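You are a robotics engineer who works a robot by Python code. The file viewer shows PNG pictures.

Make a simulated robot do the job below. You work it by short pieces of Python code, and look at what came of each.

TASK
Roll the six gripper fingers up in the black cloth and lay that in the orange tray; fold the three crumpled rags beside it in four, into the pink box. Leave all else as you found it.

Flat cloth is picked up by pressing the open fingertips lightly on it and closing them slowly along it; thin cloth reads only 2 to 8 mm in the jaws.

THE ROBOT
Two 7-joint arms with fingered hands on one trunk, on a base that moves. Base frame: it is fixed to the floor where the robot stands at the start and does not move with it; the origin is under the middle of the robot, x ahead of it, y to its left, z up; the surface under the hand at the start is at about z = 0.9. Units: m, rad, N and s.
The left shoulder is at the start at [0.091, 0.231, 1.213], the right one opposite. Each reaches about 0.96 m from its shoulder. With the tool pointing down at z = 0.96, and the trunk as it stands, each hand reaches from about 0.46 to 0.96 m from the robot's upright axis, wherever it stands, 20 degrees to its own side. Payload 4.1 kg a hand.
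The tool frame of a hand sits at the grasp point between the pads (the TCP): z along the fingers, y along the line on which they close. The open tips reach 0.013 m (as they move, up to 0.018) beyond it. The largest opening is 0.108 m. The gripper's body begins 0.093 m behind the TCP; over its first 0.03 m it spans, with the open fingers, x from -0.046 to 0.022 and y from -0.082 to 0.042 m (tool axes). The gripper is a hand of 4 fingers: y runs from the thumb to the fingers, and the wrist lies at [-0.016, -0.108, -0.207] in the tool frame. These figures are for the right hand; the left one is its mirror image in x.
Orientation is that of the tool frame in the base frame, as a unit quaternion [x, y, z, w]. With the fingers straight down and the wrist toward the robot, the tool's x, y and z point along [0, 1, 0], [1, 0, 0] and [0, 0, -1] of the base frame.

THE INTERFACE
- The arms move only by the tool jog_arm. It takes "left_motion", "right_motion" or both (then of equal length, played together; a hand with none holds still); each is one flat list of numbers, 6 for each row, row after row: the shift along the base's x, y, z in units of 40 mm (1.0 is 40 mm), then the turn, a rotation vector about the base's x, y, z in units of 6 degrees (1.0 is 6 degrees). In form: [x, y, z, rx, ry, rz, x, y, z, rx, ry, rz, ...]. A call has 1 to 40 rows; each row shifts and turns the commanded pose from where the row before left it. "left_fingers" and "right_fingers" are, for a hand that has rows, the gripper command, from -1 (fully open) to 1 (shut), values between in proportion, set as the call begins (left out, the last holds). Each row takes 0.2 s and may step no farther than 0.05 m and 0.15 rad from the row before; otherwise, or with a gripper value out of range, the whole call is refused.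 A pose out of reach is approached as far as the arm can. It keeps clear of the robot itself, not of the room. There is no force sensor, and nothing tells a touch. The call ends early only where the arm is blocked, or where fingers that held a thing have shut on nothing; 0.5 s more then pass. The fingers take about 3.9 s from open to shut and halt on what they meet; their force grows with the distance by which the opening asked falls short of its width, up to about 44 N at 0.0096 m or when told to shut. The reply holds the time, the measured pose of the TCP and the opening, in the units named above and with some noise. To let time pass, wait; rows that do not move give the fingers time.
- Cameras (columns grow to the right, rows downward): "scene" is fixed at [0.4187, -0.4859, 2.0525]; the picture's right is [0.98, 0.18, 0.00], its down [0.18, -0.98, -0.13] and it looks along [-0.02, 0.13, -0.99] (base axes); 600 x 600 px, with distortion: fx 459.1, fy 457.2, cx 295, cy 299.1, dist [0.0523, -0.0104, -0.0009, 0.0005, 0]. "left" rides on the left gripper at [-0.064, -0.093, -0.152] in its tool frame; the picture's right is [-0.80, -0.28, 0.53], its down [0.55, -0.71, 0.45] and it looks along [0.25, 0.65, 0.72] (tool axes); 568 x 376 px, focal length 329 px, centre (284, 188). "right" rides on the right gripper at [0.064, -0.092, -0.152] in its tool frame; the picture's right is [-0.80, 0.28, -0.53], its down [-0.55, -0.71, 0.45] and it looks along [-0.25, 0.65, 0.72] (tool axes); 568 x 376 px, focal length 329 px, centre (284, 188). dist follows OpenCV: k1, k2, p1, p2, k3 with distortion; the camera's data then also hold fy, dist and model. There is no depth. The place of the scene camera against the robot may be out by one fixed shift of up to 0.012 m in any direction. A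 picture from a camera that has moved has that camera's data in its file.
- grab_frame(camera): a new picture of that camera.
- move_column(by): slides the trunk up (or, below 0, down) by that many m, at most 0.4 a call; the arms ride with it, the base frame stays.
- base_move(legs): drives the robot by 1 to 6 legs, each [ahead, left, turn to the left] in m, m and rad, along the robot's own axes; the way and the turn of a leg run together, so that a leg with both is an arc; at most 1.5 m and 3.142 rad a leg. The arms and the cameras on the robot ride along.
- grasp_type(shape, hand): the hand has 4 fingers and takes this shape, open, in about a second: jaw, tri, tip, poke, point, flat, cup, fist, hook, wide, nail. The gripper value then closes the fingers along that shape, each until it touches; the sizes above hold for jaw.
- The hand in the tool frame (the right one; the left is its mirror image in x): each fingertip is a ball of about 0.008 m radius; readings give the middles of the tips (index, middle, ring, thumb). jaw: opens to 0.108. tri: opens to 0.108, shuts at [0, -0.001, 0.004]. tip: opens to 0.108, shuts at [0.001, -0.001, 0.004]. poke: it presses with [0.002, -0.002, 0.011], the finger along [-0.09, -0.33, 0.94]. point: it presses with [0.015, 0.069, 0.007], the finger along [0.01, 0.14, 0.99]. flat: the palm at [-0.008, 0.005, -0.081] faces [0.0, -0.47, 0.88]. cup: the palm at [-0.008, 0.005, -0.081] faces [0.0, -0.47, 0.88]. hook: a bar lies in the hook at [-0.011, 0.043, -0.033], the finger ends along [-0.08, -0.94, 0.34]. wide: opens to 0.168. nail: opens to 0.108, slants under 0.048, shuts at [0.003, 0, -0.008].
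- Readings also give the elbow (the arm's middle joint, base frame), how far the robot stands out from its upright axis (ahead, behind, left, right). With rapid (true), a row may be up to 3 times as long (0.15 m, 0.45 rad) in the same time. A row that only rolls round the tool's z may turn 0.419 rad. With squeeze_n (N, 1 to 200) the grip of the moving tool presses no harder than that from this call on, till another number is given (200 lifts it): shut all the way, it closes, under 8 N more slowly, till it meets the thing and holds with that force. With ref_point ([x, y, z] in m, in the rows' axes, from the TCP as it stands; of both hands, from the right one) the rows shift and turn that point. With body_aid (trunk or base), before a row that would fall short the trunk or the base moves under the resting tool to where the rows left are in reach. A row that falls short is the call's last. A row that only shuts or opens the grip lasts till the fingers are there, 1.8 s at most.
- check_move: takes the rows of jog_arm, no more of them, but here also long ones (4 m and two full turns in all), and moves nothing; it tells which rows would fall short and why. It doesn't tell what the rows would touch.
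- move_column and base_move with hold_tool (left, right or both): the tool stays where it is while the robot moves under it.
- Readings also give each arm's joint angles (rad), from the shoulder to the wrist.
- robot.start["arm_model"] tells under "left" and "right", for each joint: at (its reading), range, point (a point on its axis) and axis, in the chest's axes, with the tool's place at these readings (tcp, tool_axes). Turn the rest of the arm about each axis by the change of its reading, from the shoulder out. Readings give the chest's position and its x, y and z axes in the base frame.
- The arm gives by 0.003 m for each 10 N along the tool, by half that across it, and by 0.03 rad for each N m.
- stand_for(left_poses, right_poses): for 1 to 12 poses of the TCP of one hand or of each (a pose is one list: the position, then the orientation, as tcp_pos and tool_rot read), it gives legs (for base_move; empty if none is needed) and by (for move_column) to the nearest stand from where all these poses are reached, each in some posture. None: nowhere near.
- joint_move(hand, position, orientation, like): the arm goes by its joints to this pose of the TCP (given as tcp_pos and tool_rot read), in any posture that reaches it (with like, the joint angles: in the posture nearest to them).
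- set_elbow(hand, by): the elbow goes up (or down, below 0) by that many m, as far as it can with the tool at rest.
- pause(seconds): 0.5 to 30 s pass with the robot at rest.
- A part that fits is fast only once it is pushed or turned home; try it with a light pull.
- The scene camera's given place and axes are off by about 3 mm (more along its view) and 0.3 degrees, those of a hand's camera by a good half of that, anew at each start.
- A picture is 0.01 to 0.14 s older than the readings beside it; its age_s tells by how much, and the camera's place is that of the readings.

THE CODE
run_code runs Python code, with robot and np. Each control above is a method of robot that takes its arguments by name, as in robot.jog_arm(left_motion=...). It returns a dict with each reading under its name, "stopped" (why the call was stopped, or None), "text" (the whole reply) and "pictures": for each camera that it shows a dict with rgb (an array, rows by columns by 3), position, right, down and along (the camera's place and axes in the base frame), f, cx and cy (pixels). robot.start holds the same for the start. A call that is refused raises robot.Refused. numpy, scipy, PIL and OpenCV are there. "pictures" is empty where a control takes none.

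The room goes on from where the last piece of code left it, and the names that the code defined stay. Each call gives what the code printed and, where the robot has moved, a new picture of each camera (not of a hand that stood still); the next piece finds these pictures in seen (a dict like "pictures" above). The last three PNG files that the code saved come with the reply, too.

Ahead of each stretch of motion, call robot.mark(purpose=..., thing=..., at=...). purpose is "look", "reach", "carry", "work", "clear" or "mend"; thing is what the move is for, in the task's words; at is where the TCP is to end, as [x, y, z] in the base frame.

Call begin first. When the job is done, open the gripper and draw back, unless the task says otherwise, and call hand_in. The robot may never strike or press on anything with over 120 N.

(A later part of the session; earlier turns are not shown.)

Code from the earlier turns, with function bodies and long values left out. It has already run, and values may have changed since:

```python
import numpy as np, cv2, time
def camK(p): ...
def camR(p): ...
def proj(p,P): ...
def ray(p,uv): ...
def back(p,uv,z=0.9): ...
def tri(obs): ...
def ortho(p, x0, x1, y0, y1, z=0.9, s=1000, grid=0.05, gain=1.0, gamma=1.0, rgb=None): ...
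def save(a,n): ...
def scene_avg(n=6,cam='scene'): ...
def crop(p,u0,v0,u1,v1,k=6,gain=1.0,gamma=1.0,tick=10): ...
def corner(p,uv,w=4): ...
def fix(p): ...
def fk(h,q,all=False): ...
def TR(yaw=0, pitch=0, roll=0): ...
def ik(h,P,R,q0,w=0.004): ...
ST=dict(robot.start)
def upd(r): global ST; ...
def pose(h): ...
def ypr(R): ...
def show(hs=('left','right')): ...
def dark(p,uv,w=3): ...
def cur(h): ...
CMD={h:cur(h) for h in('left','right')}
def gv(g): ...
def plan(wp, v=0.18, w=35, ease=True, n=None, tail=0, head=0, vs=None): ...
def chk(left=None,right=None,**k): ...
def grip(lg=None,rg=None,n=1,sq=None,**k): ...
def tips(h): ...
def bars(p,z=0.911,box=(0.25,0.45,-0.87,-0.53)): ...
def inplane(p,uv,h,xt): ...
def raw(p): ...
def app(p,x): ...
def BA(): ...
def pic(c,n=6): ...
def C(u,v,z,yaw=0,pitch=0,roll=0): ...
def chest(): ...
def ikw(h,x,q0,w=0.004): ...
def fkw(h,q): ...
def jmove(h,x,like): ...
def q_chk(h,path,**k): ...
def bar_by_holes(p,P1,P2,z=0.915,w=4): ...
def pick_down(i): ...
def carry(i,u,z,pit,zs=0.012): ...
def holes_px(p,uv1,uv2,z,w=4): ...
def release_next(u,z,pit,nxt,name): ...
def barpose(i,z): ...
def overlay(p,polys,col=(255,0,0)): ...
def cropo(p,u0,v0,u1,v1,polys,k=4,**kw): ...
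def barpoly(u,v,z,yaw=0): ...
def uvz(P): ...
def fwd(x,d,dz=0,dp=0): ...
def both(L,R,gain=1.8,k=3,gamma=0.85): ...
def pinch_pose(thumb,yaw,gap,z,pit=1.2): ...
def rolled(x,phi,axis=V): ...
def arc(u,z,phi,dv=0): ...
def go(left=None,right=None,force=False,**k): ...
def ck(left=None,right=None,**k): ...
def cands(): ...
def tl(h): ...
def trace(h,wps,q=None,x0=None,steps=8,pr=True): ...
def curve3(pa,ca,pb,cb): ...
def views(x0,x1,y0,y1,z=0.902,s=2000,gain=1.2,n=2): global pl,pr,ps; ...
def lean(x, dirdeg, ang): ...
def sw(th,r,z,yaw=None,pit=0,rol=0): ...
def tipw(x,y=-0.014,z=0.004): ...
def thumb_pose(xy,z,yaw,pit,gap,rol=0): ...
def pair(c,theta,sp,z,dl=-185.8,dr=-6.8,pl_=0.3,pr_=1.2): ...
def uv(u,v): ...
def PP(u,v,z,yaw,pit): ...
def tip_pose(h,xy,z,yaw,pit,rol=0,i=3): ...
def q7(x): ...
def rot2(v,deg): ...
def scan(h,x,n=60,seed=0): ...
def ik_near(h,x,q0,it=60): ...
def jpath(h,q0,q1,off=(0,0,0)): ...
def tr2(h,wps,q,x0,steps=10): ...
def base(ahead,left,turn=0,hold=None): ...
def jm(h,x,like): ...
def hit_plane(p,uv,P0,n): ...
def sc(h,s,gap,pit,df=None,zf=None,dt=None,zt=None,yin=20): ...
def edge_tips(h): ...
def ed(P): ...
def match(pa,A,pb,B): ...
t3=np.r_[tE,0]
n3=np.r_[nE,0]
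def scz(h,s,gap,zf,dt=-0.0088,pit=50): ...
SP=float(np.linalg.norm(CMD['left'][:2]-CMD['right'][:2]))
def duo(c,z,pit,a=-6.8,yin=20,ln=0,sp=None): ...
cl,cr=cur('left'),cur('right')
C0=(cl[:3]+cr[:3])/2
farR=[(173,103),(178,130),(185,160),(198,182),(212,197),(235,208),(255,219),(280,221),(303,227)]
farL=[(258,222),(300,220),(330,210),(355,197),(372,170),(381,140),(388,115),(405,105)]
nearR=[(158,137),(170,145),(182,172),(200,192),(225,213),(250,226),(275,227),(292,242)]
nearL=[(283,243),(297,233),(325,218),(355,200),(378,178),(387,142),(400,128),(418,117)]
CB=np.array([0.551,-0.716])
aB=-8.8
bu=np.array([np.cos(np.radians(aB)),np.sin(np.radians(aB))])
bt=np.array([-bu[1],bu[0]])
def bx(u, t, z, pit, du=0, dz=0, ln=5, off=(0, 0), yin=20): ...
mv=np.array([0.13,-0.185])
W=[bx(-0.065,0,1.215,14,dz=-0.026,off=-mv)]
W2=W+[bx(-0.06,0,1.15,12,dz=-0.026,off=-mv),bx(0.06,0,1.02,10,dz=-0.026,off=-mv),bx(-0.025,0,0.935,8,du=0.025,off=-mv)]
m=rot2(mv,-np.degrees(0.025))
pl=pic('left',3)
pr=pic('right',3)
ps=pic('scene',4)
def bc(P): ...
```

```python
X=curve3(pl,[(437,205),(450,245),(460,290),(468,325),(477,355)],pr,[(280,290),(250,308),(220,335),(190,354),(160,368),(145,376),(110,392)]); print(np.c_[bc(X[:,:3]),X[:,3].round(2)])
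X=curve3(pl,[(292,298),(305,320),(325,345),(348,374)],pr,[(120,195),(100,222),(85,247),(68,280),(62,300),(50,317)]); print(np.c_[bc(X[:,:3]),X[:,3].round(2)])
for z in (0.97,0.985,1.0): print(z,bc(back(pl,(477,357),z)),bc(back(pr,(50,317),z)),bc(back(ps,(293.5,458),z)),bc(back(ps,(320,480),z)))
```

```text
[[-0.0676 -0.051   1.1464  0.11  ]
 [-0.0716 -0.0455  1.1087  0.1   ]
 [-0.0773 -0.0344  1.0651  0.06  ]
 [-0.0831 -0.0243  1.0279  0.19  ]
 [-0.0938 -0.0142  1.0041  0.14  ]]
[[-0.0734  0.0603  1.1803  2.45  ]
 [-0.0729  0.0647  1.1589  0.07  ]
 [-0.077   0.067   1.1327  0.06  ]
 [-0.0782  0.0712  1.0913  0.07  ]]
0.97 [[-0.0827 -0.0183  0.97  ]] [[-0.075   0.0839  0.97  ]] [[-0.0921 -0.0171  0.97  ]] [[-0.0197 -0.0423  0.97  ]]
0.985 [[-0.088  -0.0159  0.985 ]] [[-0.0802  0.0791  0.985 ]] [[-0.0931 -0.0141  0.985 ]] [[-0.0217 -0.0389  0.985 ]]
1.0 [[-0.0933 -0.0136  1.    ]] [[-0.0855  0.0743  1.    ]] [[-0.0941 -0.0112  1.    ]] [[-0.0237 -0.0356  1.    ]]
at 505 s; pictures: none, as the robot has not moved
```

```python
T0=-0.012
W=[bx(-0.135,T0,1.205,14,dz=-0.026),bx(-0.152,T0,1.168,14,dz=-0.026),bx(-0.095,T0,1.137,13,dz=-0.026),bx(-0.035,T0,1.108,12,dz=-0.026),bx(0.012,T0,1.07,11,dz=-0.026),bx(0.06,T0,1.03,10,dz=-0.026)]
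print(ck(left=[w[0] for w in W],right=[w[1] for w in W],v=0.07))
robot.mark(purpose="work",thing="fold the green rag in four in the pink box",at=W[-1][0][:3].tolist())
go(left=[w[0] for w in W],right=[w[1] for w in W],v=0.07); show()
def boxviews(z=0.907,gain=1.4): views(0.40,0.70,-0.87,-0.57,z=z,s=2400,n=3,gain=gain)
boxviews()
```

```text
(28, 'every row is in reach')
  left [0.6152, -0.6956, 1.018, -27.9333, 11.6955, -4.6373] err [-0.  -2.3  1.  -0.   0.   0.2] gap 0.0 t 510.9
  right [0.6035, -0.7813, 1.0425, 10.3971, 11.9099, 5.2994] err [ 1.8 -0.6 -0.5  0.1  0.2  0.5] gap 0.0 t 510.9
left [0.6152, -0.6956, 1.018] [-27.9  11.7  -4.6] gap 0.0 q [1.663, 0.644, -1.724, 1.4, 1.147, -0.494, 1.012] elb [0.246, -0.37, 1.271]
right [0.6035, -0.7813, 1.0425] [10.4 11.9  5.3] gap 0.0 q [1.239, 0.752, -1.04, 1.614, 0.763, -1.11, 1.049] elb [0.233, -1.09, 1.151]
t 510.9 stopped None base [-0.2078, -0.7, 0.025] chest [-0.2018, -0.699, 1.1905]
at 511 s; pictures: scene, right, left, a.png, b.png, c.png
```

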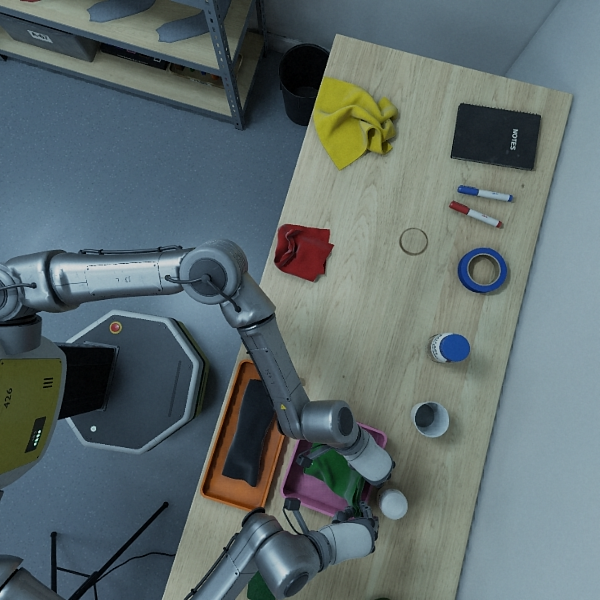

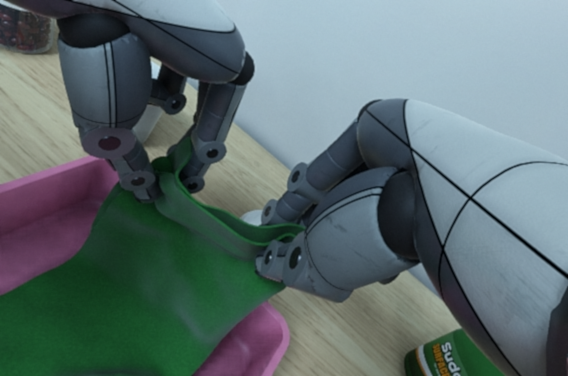

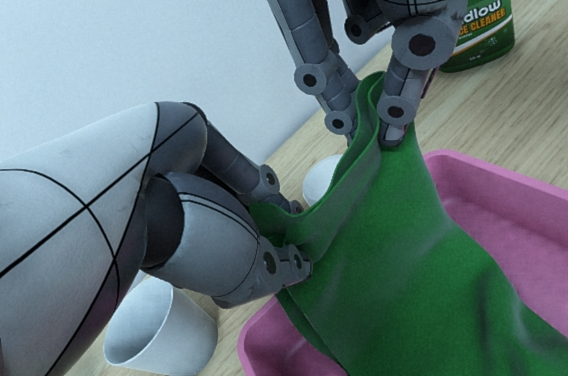

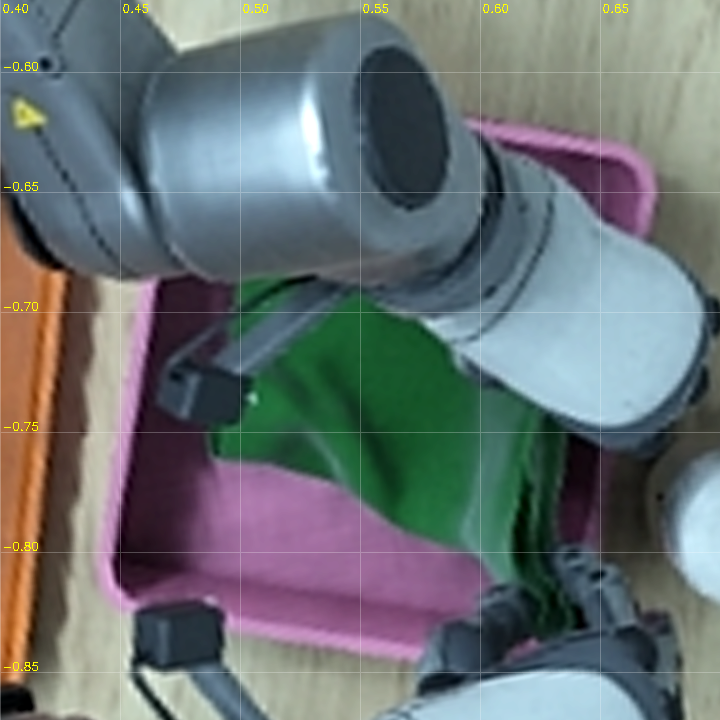

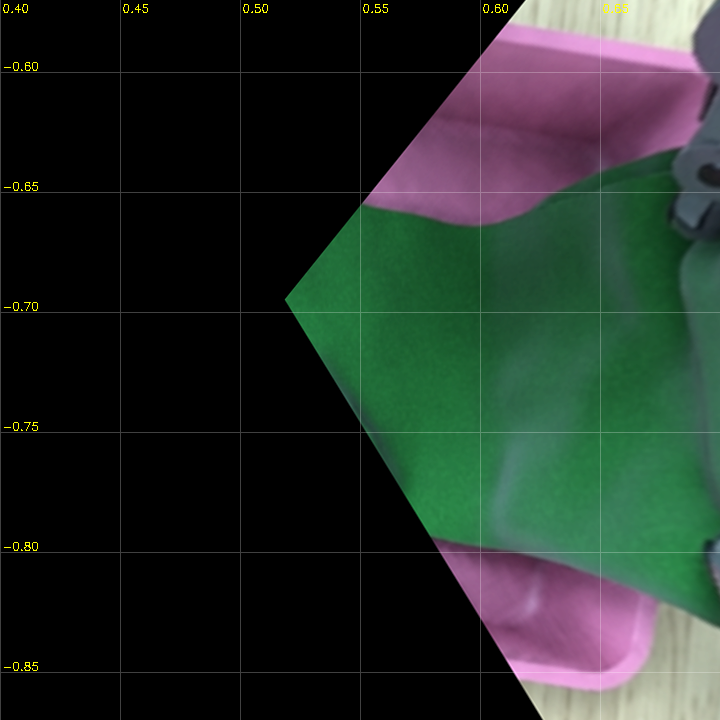

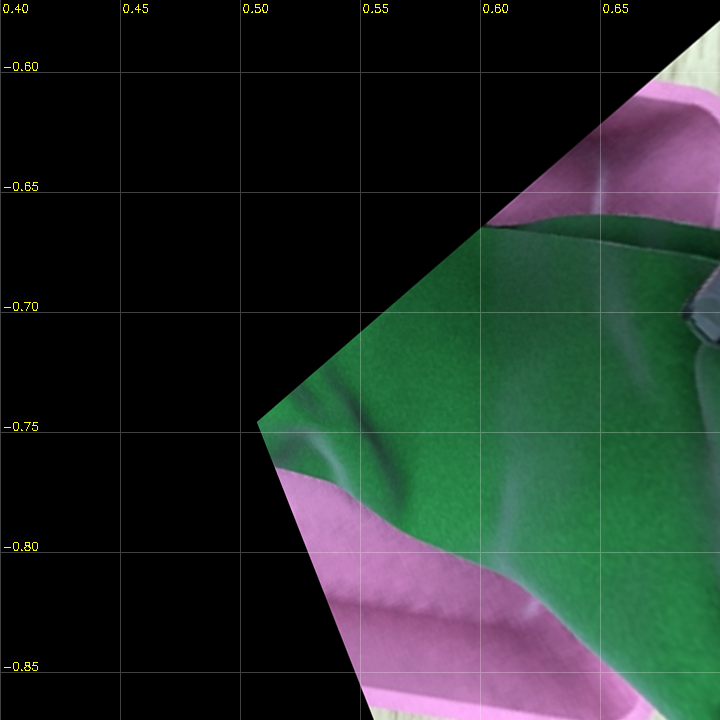

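```python
def bx2(ul,zl,ur,zr,t,pl_,pr_,ln=5):
    l,_=bx((ul+ur)/2,t,(zl+zr)/2,pl_,du=ul-ur,dz=zl-zr,ln=ln); _,r=bx((ul+ur)/2,t,(zl+zr)/2,pr_,du=ul-ur,dz=zl-zr,ln=ln); return l,r
W=[bx2(0.065,1.004,0.065,1.027,-0.011,10,10),bx2(0.029,0.992,0.022,1.011,-0.007,14,10),bx2(0.0,0.967,-0.015,0.981,-0.003,19,10),bx2(-0.014,0.938,-0.034,0.940,-0.001,22,10)]
print(ck(left=[w[0] for w in W],right=[w[1] for w in W],v=0.06))
go(left=[w[0] for w in W],right=[w[1] for w in W],vs=[0.04,0.06,0.06,0.04]); show()
boxviews(); print(bc(tips('left')),bc(tips('right')))
```

```text
(14, 'every row is in reach')
  left [0.5427, -0.6726, 0.9385, -26.8371, 23.3234, -4.9124] err [-1.2 -2.2  0.5 -0.  -0.3  0.2] gap 0.0 t 514.9
  right [0.5117, -0.7556, 0.9401, 10.3851, 11.9971, 5.3744] err [1.3 0.6 0.1 0.1 0.3 0.6] gap 0.0 t 514.9
left [0.5427, -0.6726, 0.9385] [-26.8  23.3  -4.9] gap 0.0 q [1.234, 0.775, -1.485, 1.695, 0.255, -0.604, 1.466] elb [0.209, -0.28, 1.1389]
right [0.5117, -0.7556, 0.9401] [10.4 12.   5.4] gap 0.0 q [1.018, 0.745, -1.105, 1.881, 0.463, -1.18, 1.272] elb [0.201, -1.111, 1.074]
t 514.9 stopped None base [-0.2078, -0.7, 0.025] chest [-0.2026, -0.6986, 1.1904]
[[-0.0096  0.0284  0.9372]
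 [-0.007   0.0483  0.9355]
 [-0.0339  0.0822  1.0002]
 [-0.0199  0.0418  0.9342]] [[-0.031  -0.0324  0.9376]
 [-0.0249 -0.0505  0.9365]
 [-0.0381 -0.0829  1.0055]
 [-0.0387 -0.0464  0.9366]]
at 515 s; pictures: scene, right, left, a.png, b.png, c.png
```

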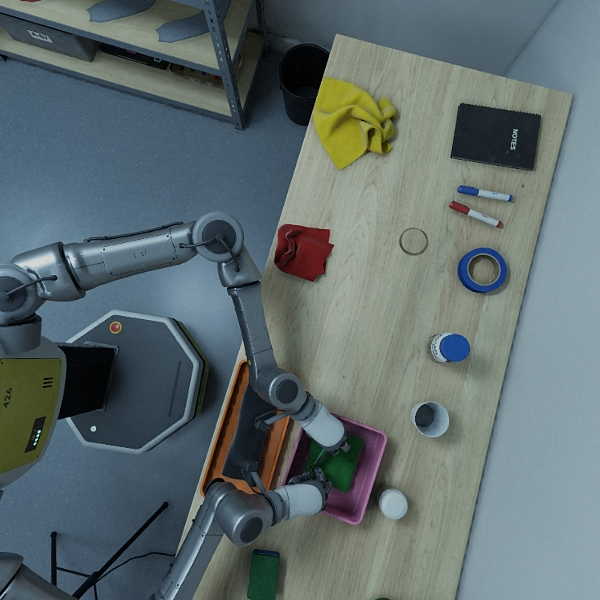

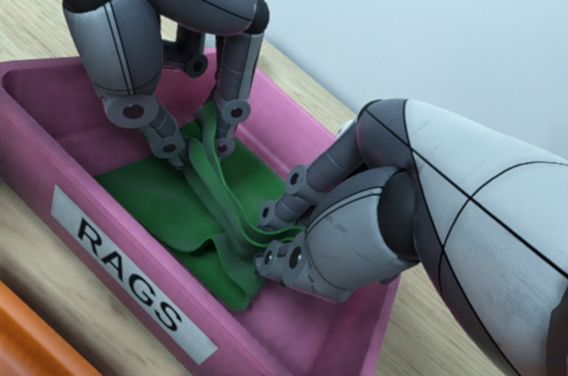

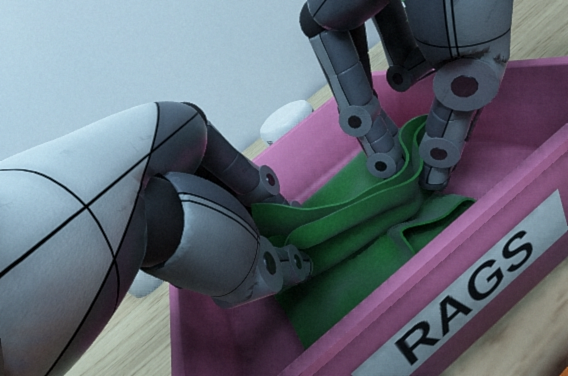

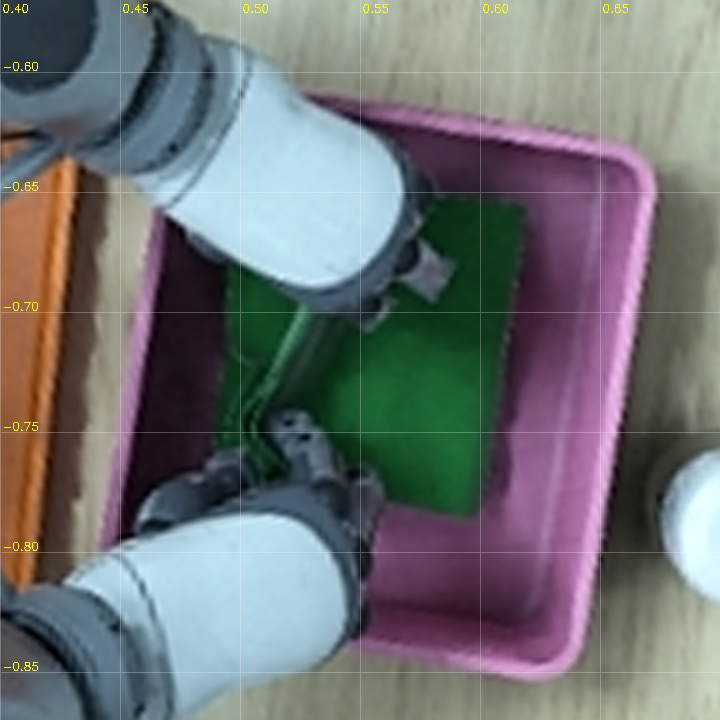

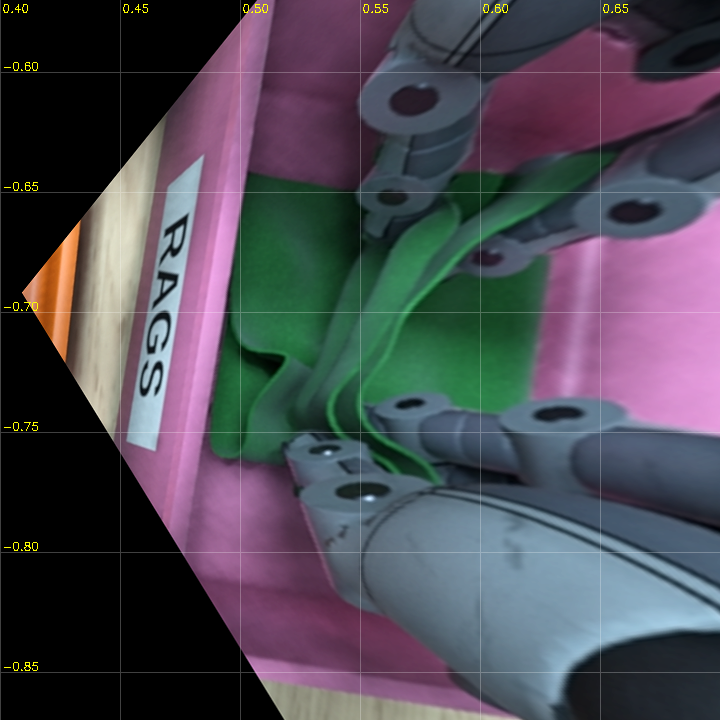

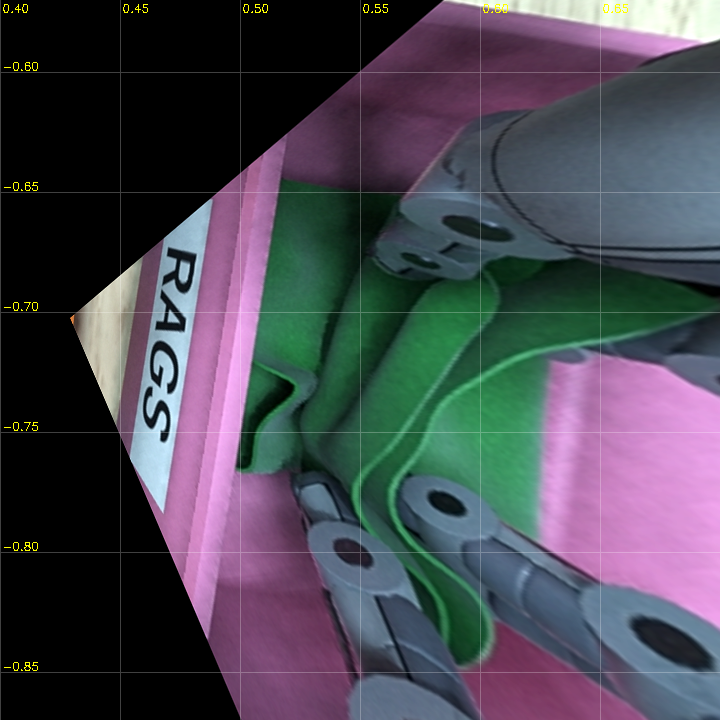

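```python
robot.mark(purpose="clear",thing="green rag in the pink box",at=(CMD['left'][:3]+[0,0,0.09]).tolist())
b3=np.r_[bu,0,0,0,0]; z3=np.array([0,0,1,0,0,0]); t6=np.r_[bt,0,0,0,0]
L_=CMD['left'].copy(); R_=CMD['right'].copy()
go(left=[L_-0.002*b3+0.002*z3],right=[R_+0.004*b3+0.002*z3],lg=0.024,rg=0.018,n=5,ease=False)
pl=pic('left',2); pr=pic('right',2); save(crop(pr,80,80,350,340,4,gain=1.8),'a.png'); save(crop(pl,220,100,500,360,4,gain=1.8),'b.png')
```

```text
left [0.542, -0.6704, 0.9405, -26.8371, 23.3234, -4.9124] err [ 0.1 -0.3  0.5 -0.  -0.3  0.2] gap 0.024 t 517.4
  right [0.5153, -0.7574, 0.9418, 10.4149, 11.8961, 5.1354] err [ 1.  -0.6 -0.2  0.1  0.2  0.3] gap 0.0181 t 517.4
at 517 s; pictures: scene, right, left, a.png, b.png
```

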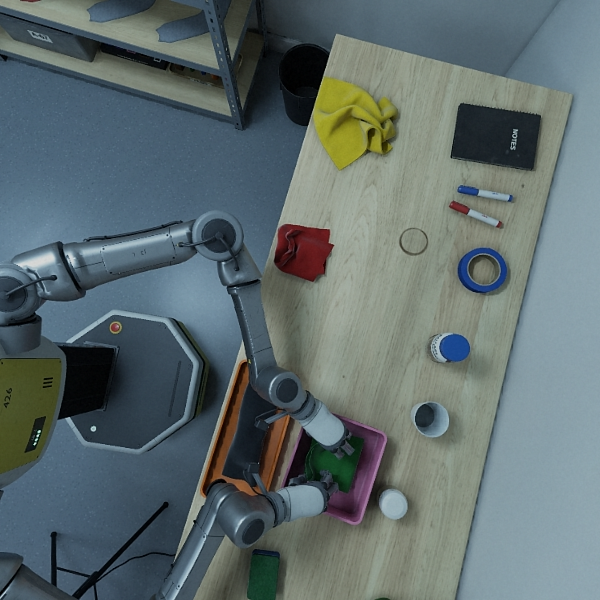

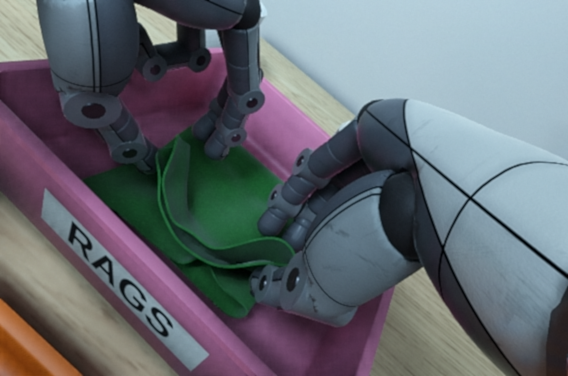

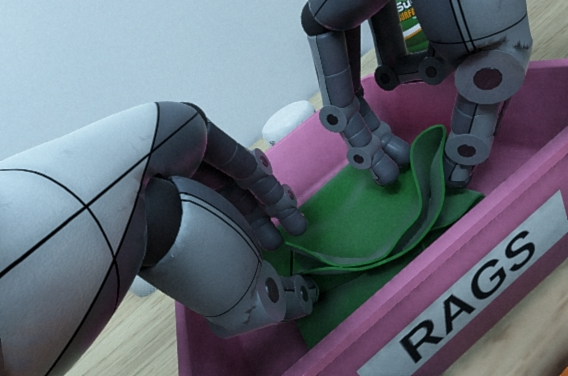

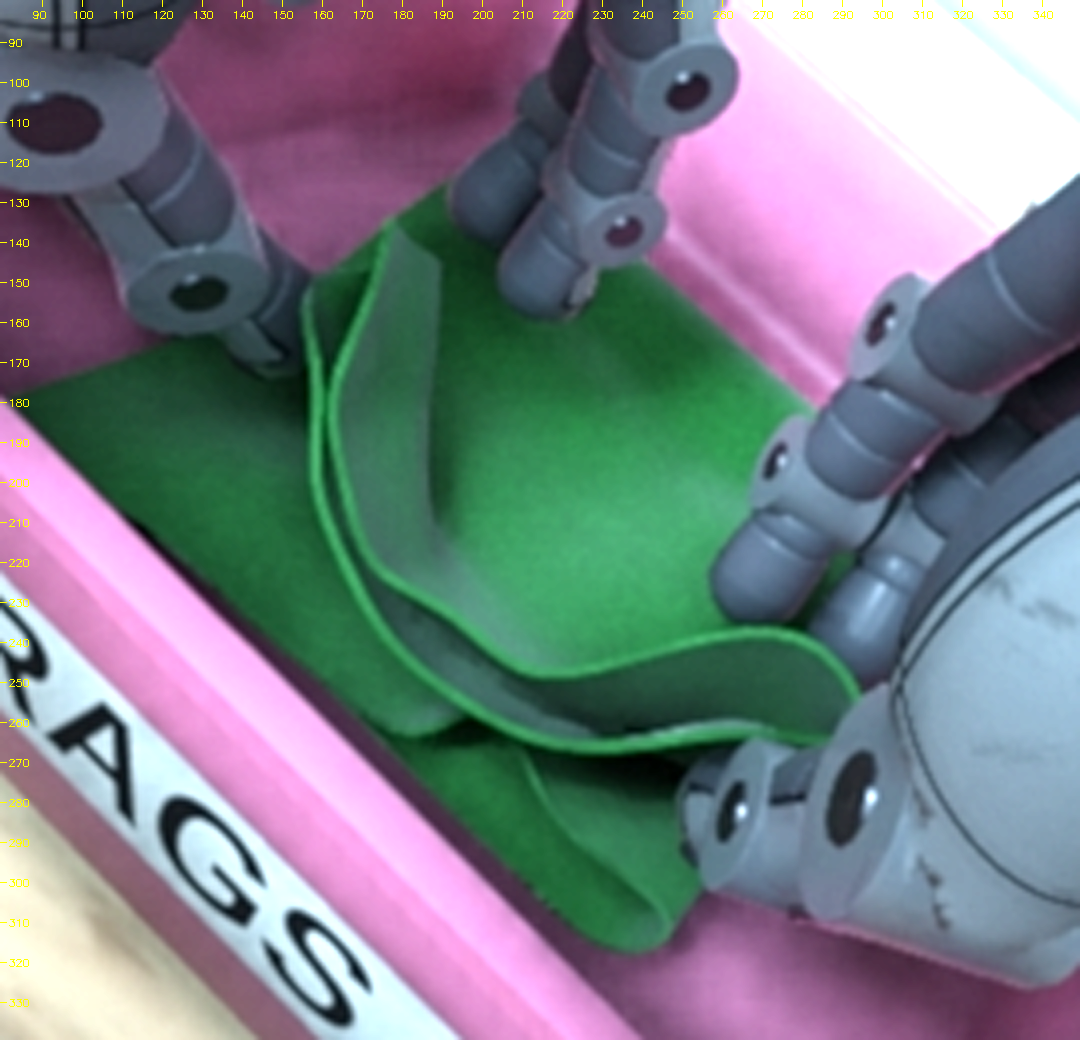

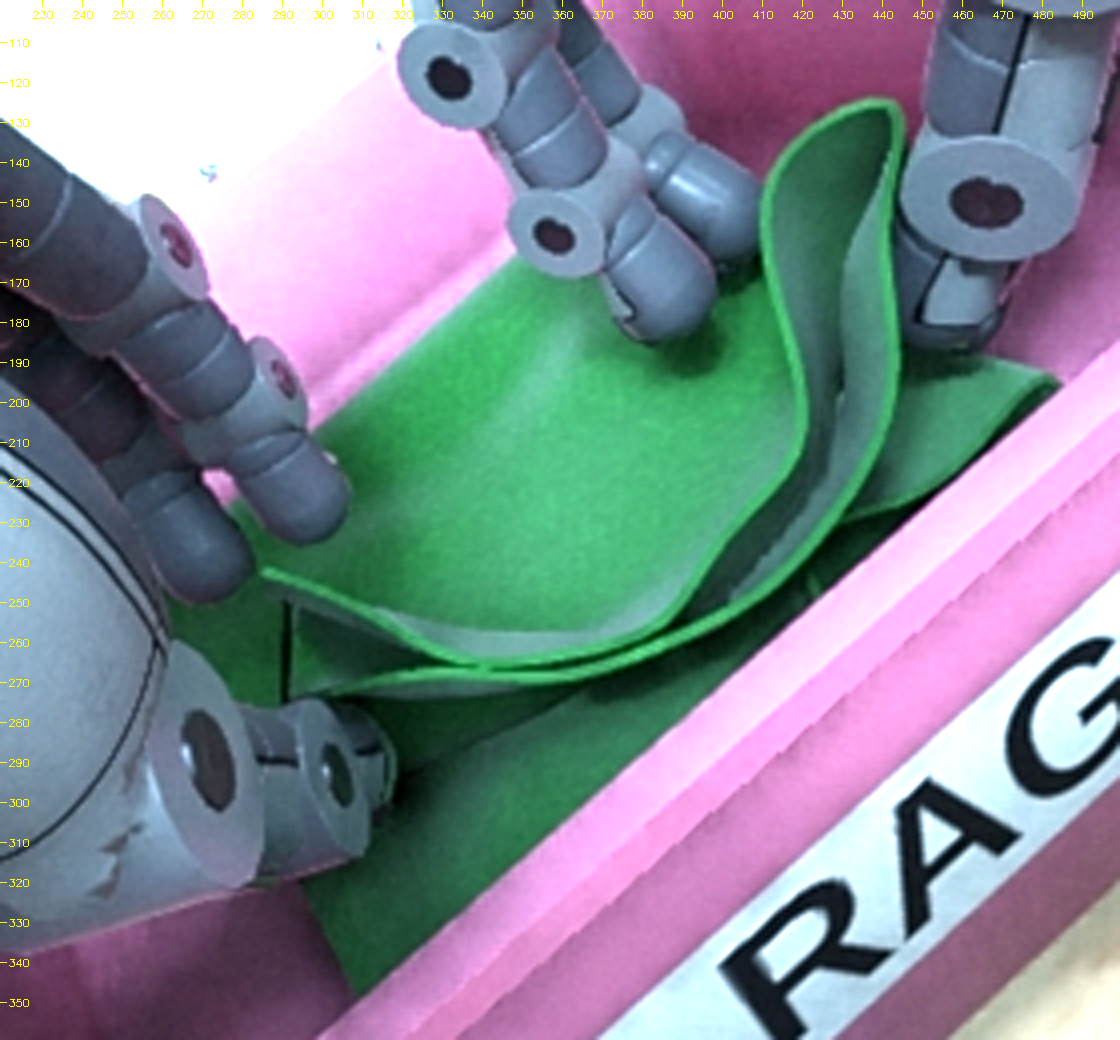

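```python
L_=CMD['left'].copy(); R_=CMD['right'].copy()
Lw=[L_-0.012*b3+0.014*z3,L_-0.028*b3+0.035*z3,L_-0.04*b3+0.10*z3+0.02*t6]
Rw=[R_-0.007*b3+0.013*z3,R_-0.02*b3+0.035*z3,R_-0.03*b3+0.10*z3-0.02*t6]
go(left=Lw,right=Rw,vs=[0.03,0.04,0.08]); boxviews()
save(crop(pr,0,160,300,376,3,gain=1.8),'b.png'); save(crop(pl,268,160,568,376,3,gain=1.8),'c.png')
```

```text
left [0.5055, -0.644, 1.0404, -26.8371, 23.3234, -4.9124] err [ 0.1  0.2  0.4 -0.  -0.3  0.2] gap 0.024 t 520.3
  right [0.4831, -0.772, 1.0421, 10.4149, 11.8961, 5.1354] err [1.5 0.  0.1 0.1 0.2 0.3] gap 0.0181 t 520.3
at 520 s; pictures: scene, right, left, a.png, b.png, c.png
```

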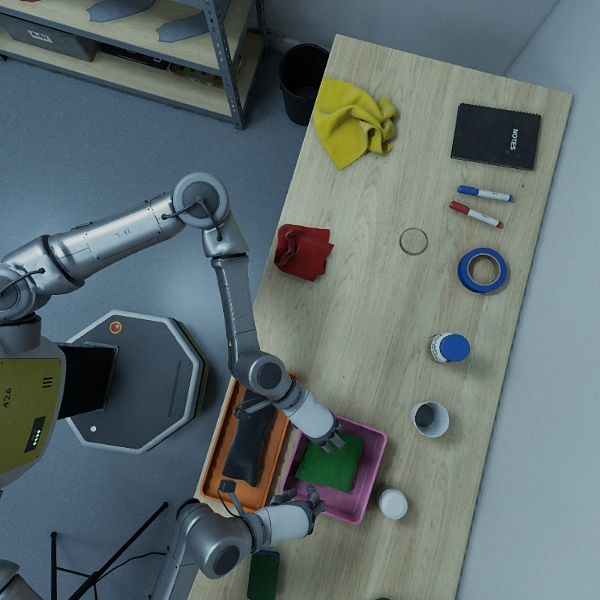

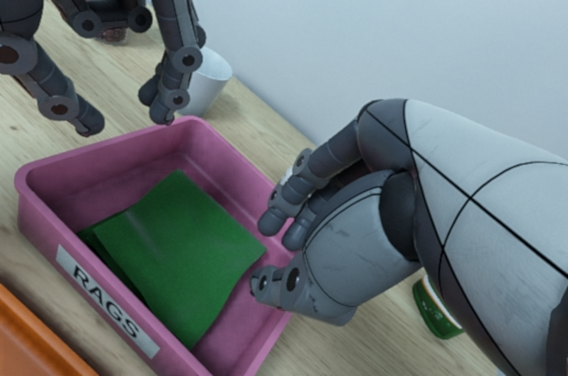

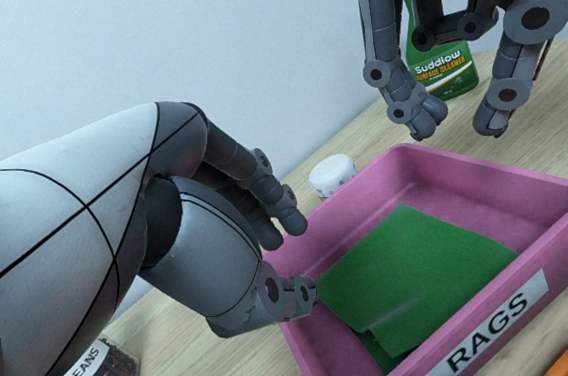

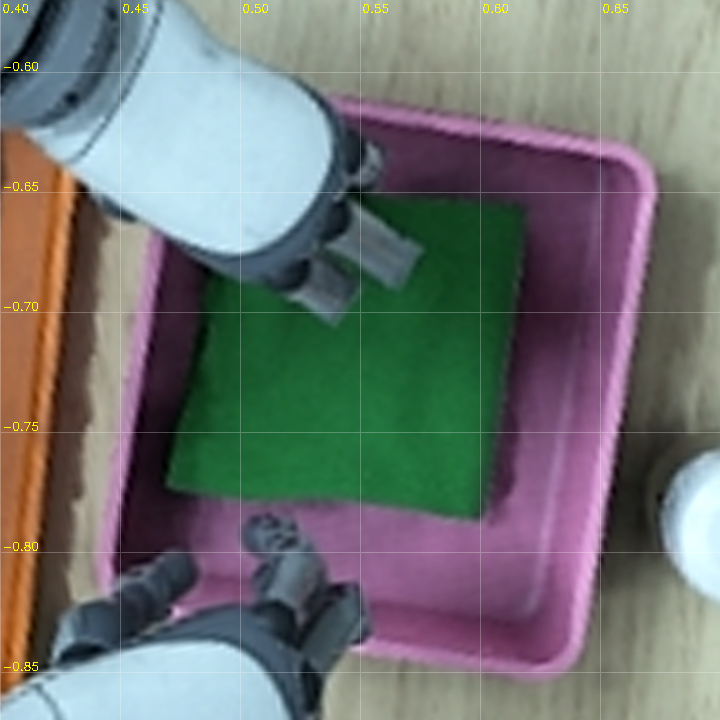

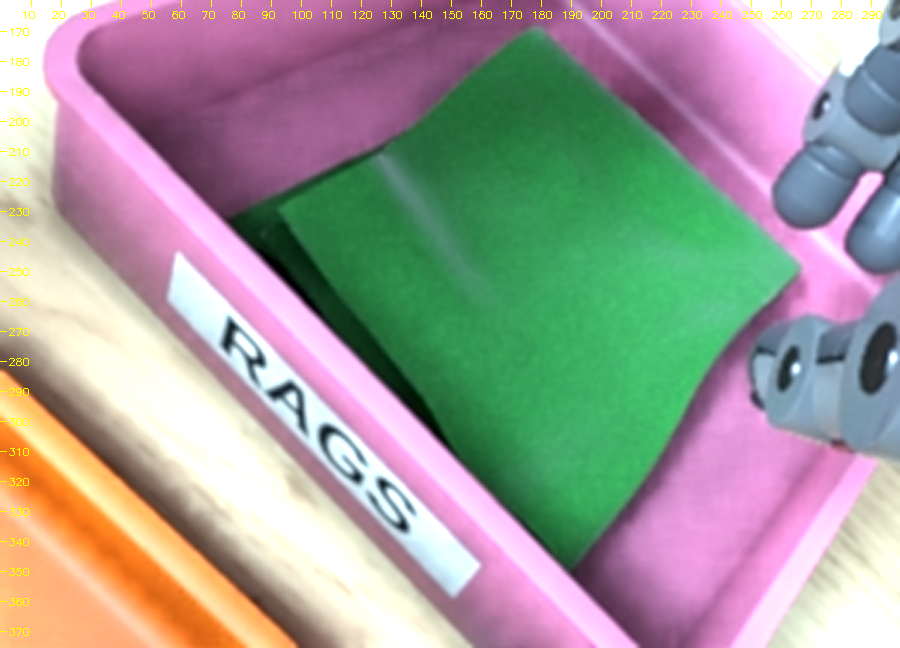

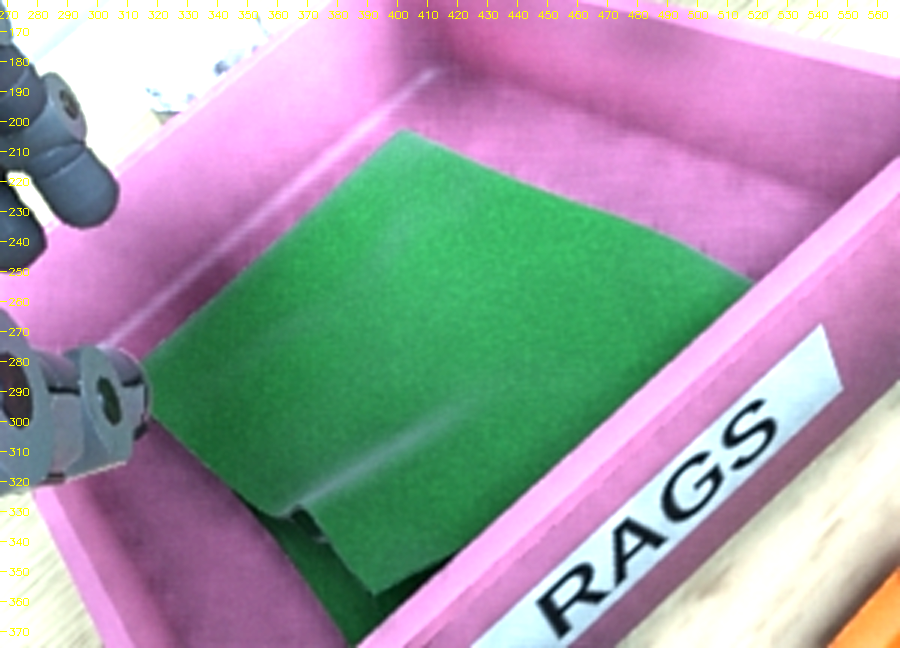

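```python
ps=pic('scene',6); save(ortho(ps,0.28,0.50,-0.32,-0.12,z=0.905,s=4000,grid=0.02,gain=1.7),'a.png'); save(ortho(ps,0.30,0.66,-0.03,0.33,z=0.905,s=2400,grid=0.02,gain=1.3),'b.png')
```

```text
at 520 s; pictures: a.png, b.png
```

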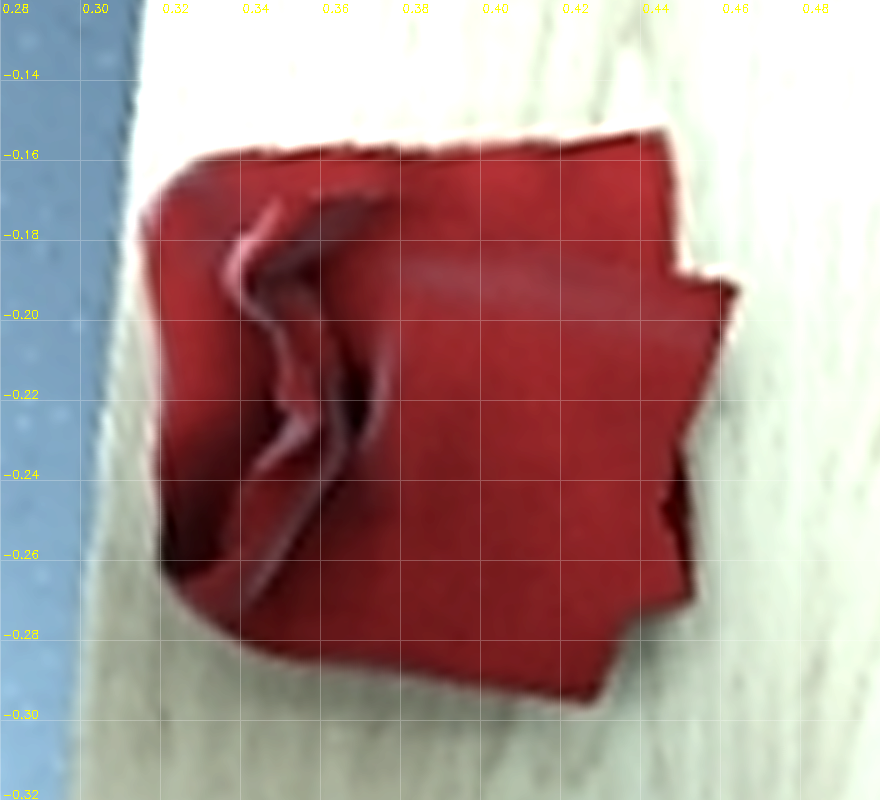

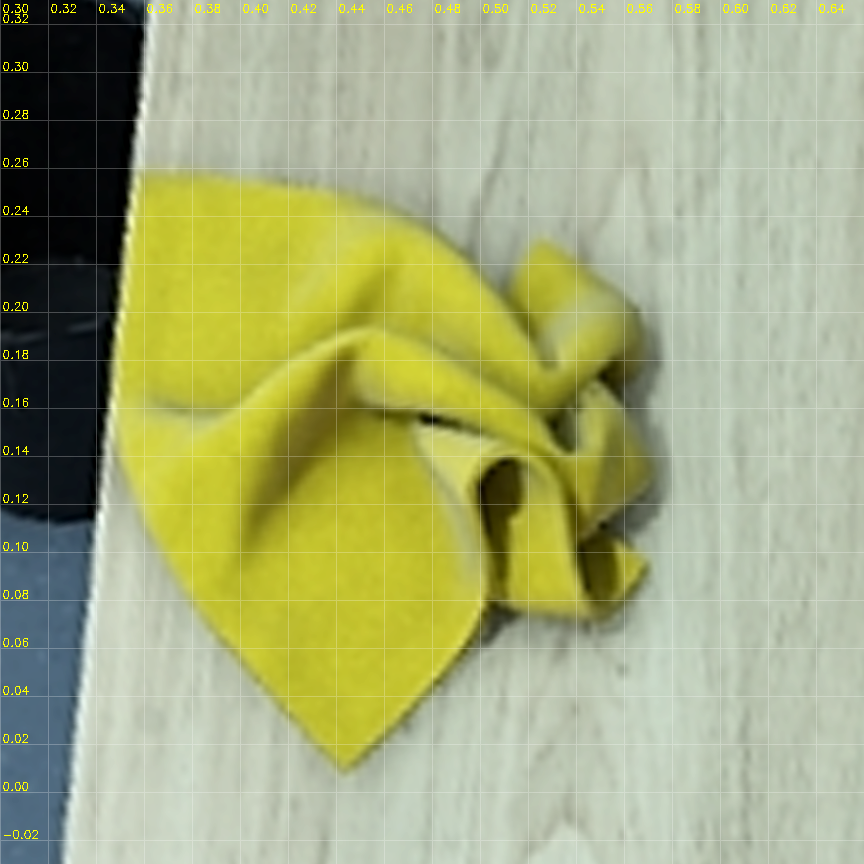

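```python
robot.mark(purpose="mend",thing="red rag's crumpled upper half",at=[0.35,-0.22,0.99])
m=rot2(np.array([0.005,0.42]),-np.degrees(0.025)); base(m[0],m[1])
Lq=np.array([0.42,-0.075,1.02,-22,10,0]); Rq=np.array([0.365,-0.235,1.0,10,5,0])
print(ck(left=[Lq],right=[Rq],v=0.12))
go(left=[Lq],right=[Rq],lg=0.038,rg=0.045,v=0.12); show()
pl=pic('left',3); pr=pic('right',3); ps=pic('scene',3)
```

```text
left [0.5127, -0.2317, 1.0402] [-27.   23.4  -5.2] gap 0.024 q [1.391, 0.967, -1.485, 1.953, 0.44, -0.688, 1.443] elb [0.197, 0.177, 1.219]
right [0.4894, -0.3595, 1.0419] [10.2 11.9  5.2] gap 0.0181 q [1.134, 0.862, -1.012, 2.063, 0.656, -1.333, 1.274] elb [0.21, -0.722, 1.134]
t 523.3 stopped None base [-0.2023, -0.278, 0.016] chest [-0.1957, -0.2821, 1.1906]
(9, 'every row is in reach')
  left [0.4199, -0.0746, 1.0208, -21.826, 9.8973, -0.324] err [-0.1  0.4  0.8  0.2 -0.1 -0.3] gap 0.0367 t 525.5
  right [0.366, -0.2341, 1.0001, 10.2885, 5.3419, 0.5775] err [1.  0.9 0.1 0.3 0.3 0.6] gap 0.044 t 525.5
left [0.4199, -0.0746, 1.0208] [-21.8   9.9  -0.3] gap 0.0367 q [1.457, 1.353, -1.616, 2.267, 0.693, -0.771, 1.297] elb [0.096, 0.266, 1.278]
right [0.366, -0.2341, 1.0001] [10.3  5.3  0.6] gap 0.044 q [1.218, 0.541, -1.175, 2.199, 0.618, -1.747, 1.55] elb [0.254, -0.606, 1.109]
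t 525.5 stopped None base [-0.2023, -0.278, 0.016] chest [-0.1965, -0.2813, 1.1909]
at 525 s; pictures: scene, right, left
```

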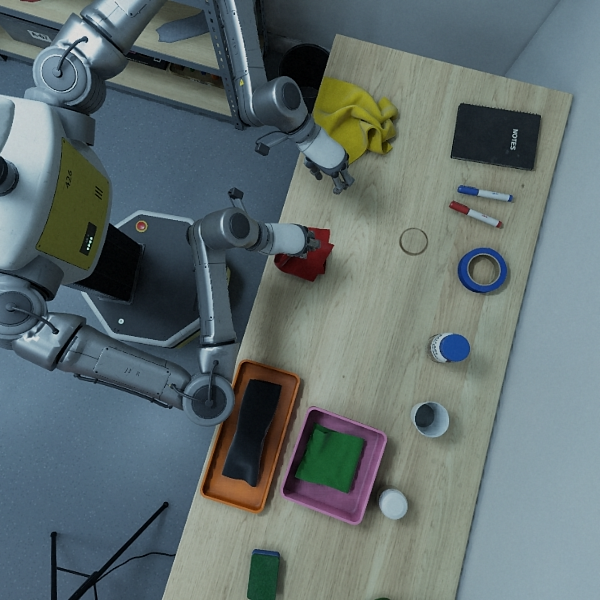

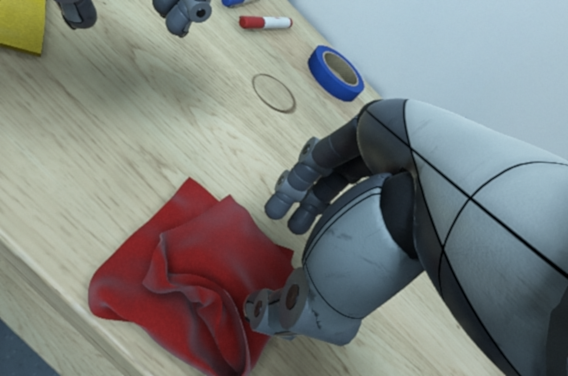

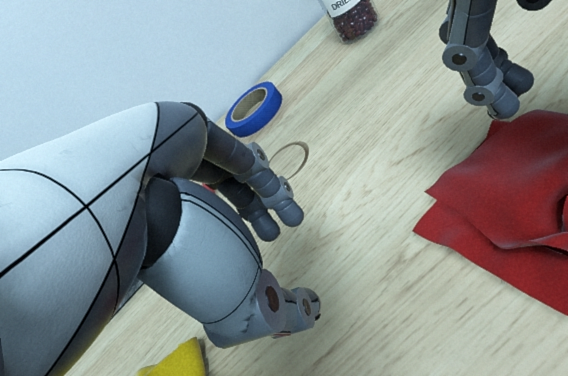

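```python
save(crop(pr,70,160,320,376,4,gain=1.9),'a.png'); save(crop(pl,400,90,568,330,4,gain=1.7),'b.png'); save(ortho(pr,0.28,0.50,-0.32,-0.12,z=0.925,s=4000,grid=0.02,gain=1.9),'c.png')
```

```text
at 525 s; pictures: a.png, b.png, c.png
```

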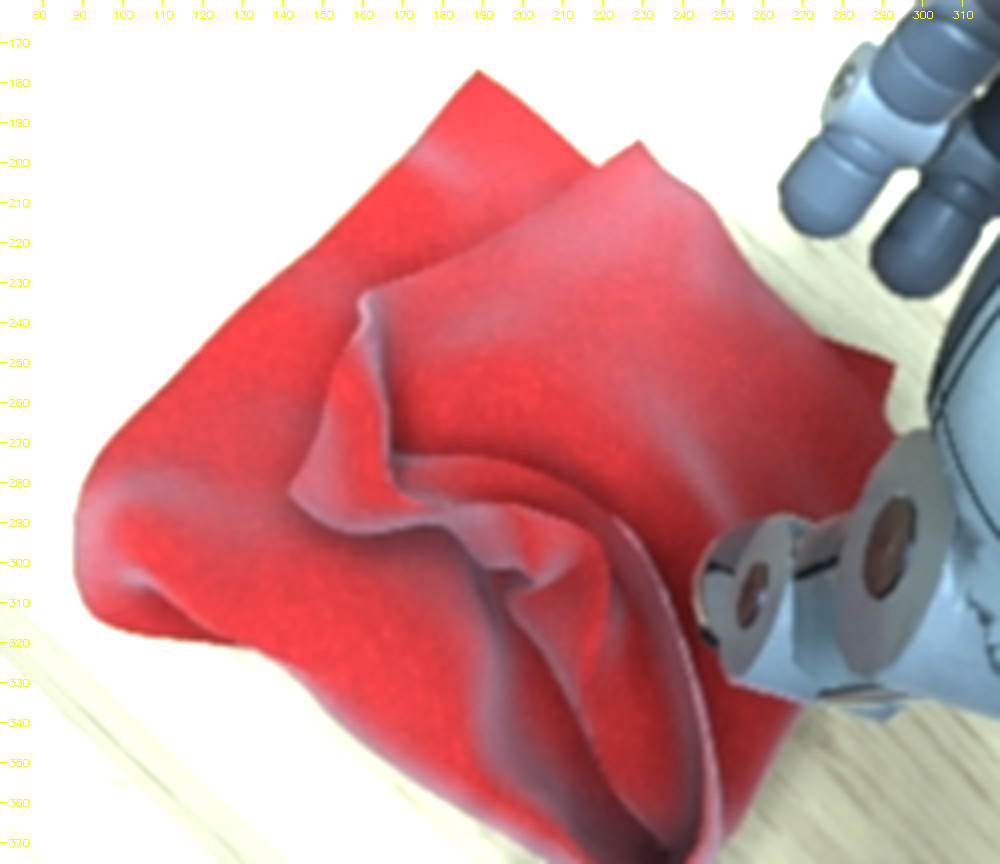

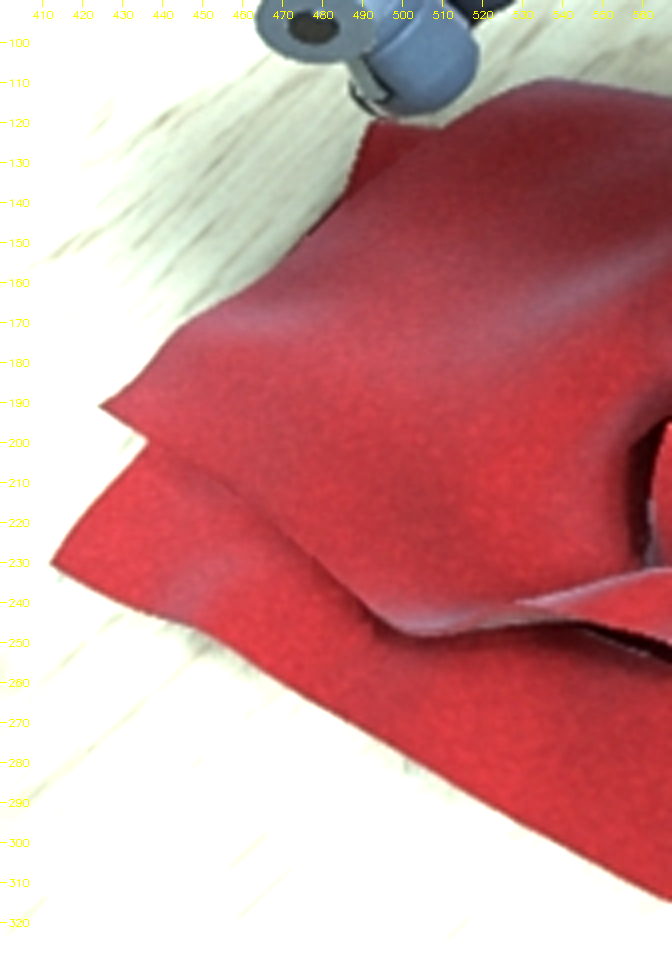

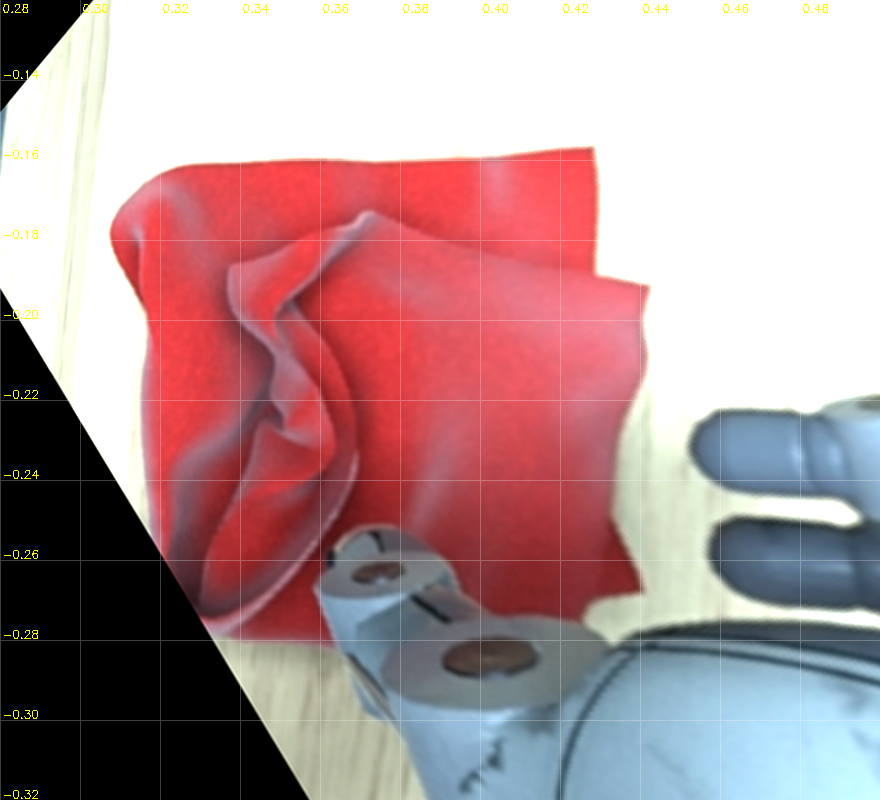

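```python
G=np.array([0.354,-0.206,0.9215,8,-3,0])
robot.mark(purpose="mend",thing="red rag's crumpled upper half",at=G[:3].tolist())
print(ck(right=[G+[0,0,0.035,0,2,0],G],v=0.07))
go(right=[G+[0,-0.002,0.035,0,2,0],G],rg=0.038,vs=[0.08,0.05]); print(tips('right'))
pr=pic('right',2); save(crop(pr,120,130,360,376,4,gain=1.9),'a.png')
```

```text
(8, 'every row is in reach')
  right [0.3548, -0.2055, 0.9214, 7.8728, -2.9845, 0.2866] err [ 0.8  0.5 -0.1 -0.1  0.   0.3] gap 0.0392 t 527.5
[[ 0.3802 -0.193   0.9165]
 [ 0.382  -0.2109  0.9167]
 [ 0.354  -0.233   0.9804]
 [ 0.3281 -0.2107  0.9197]]
at 527 s; pictures: scene, right, a.png
```

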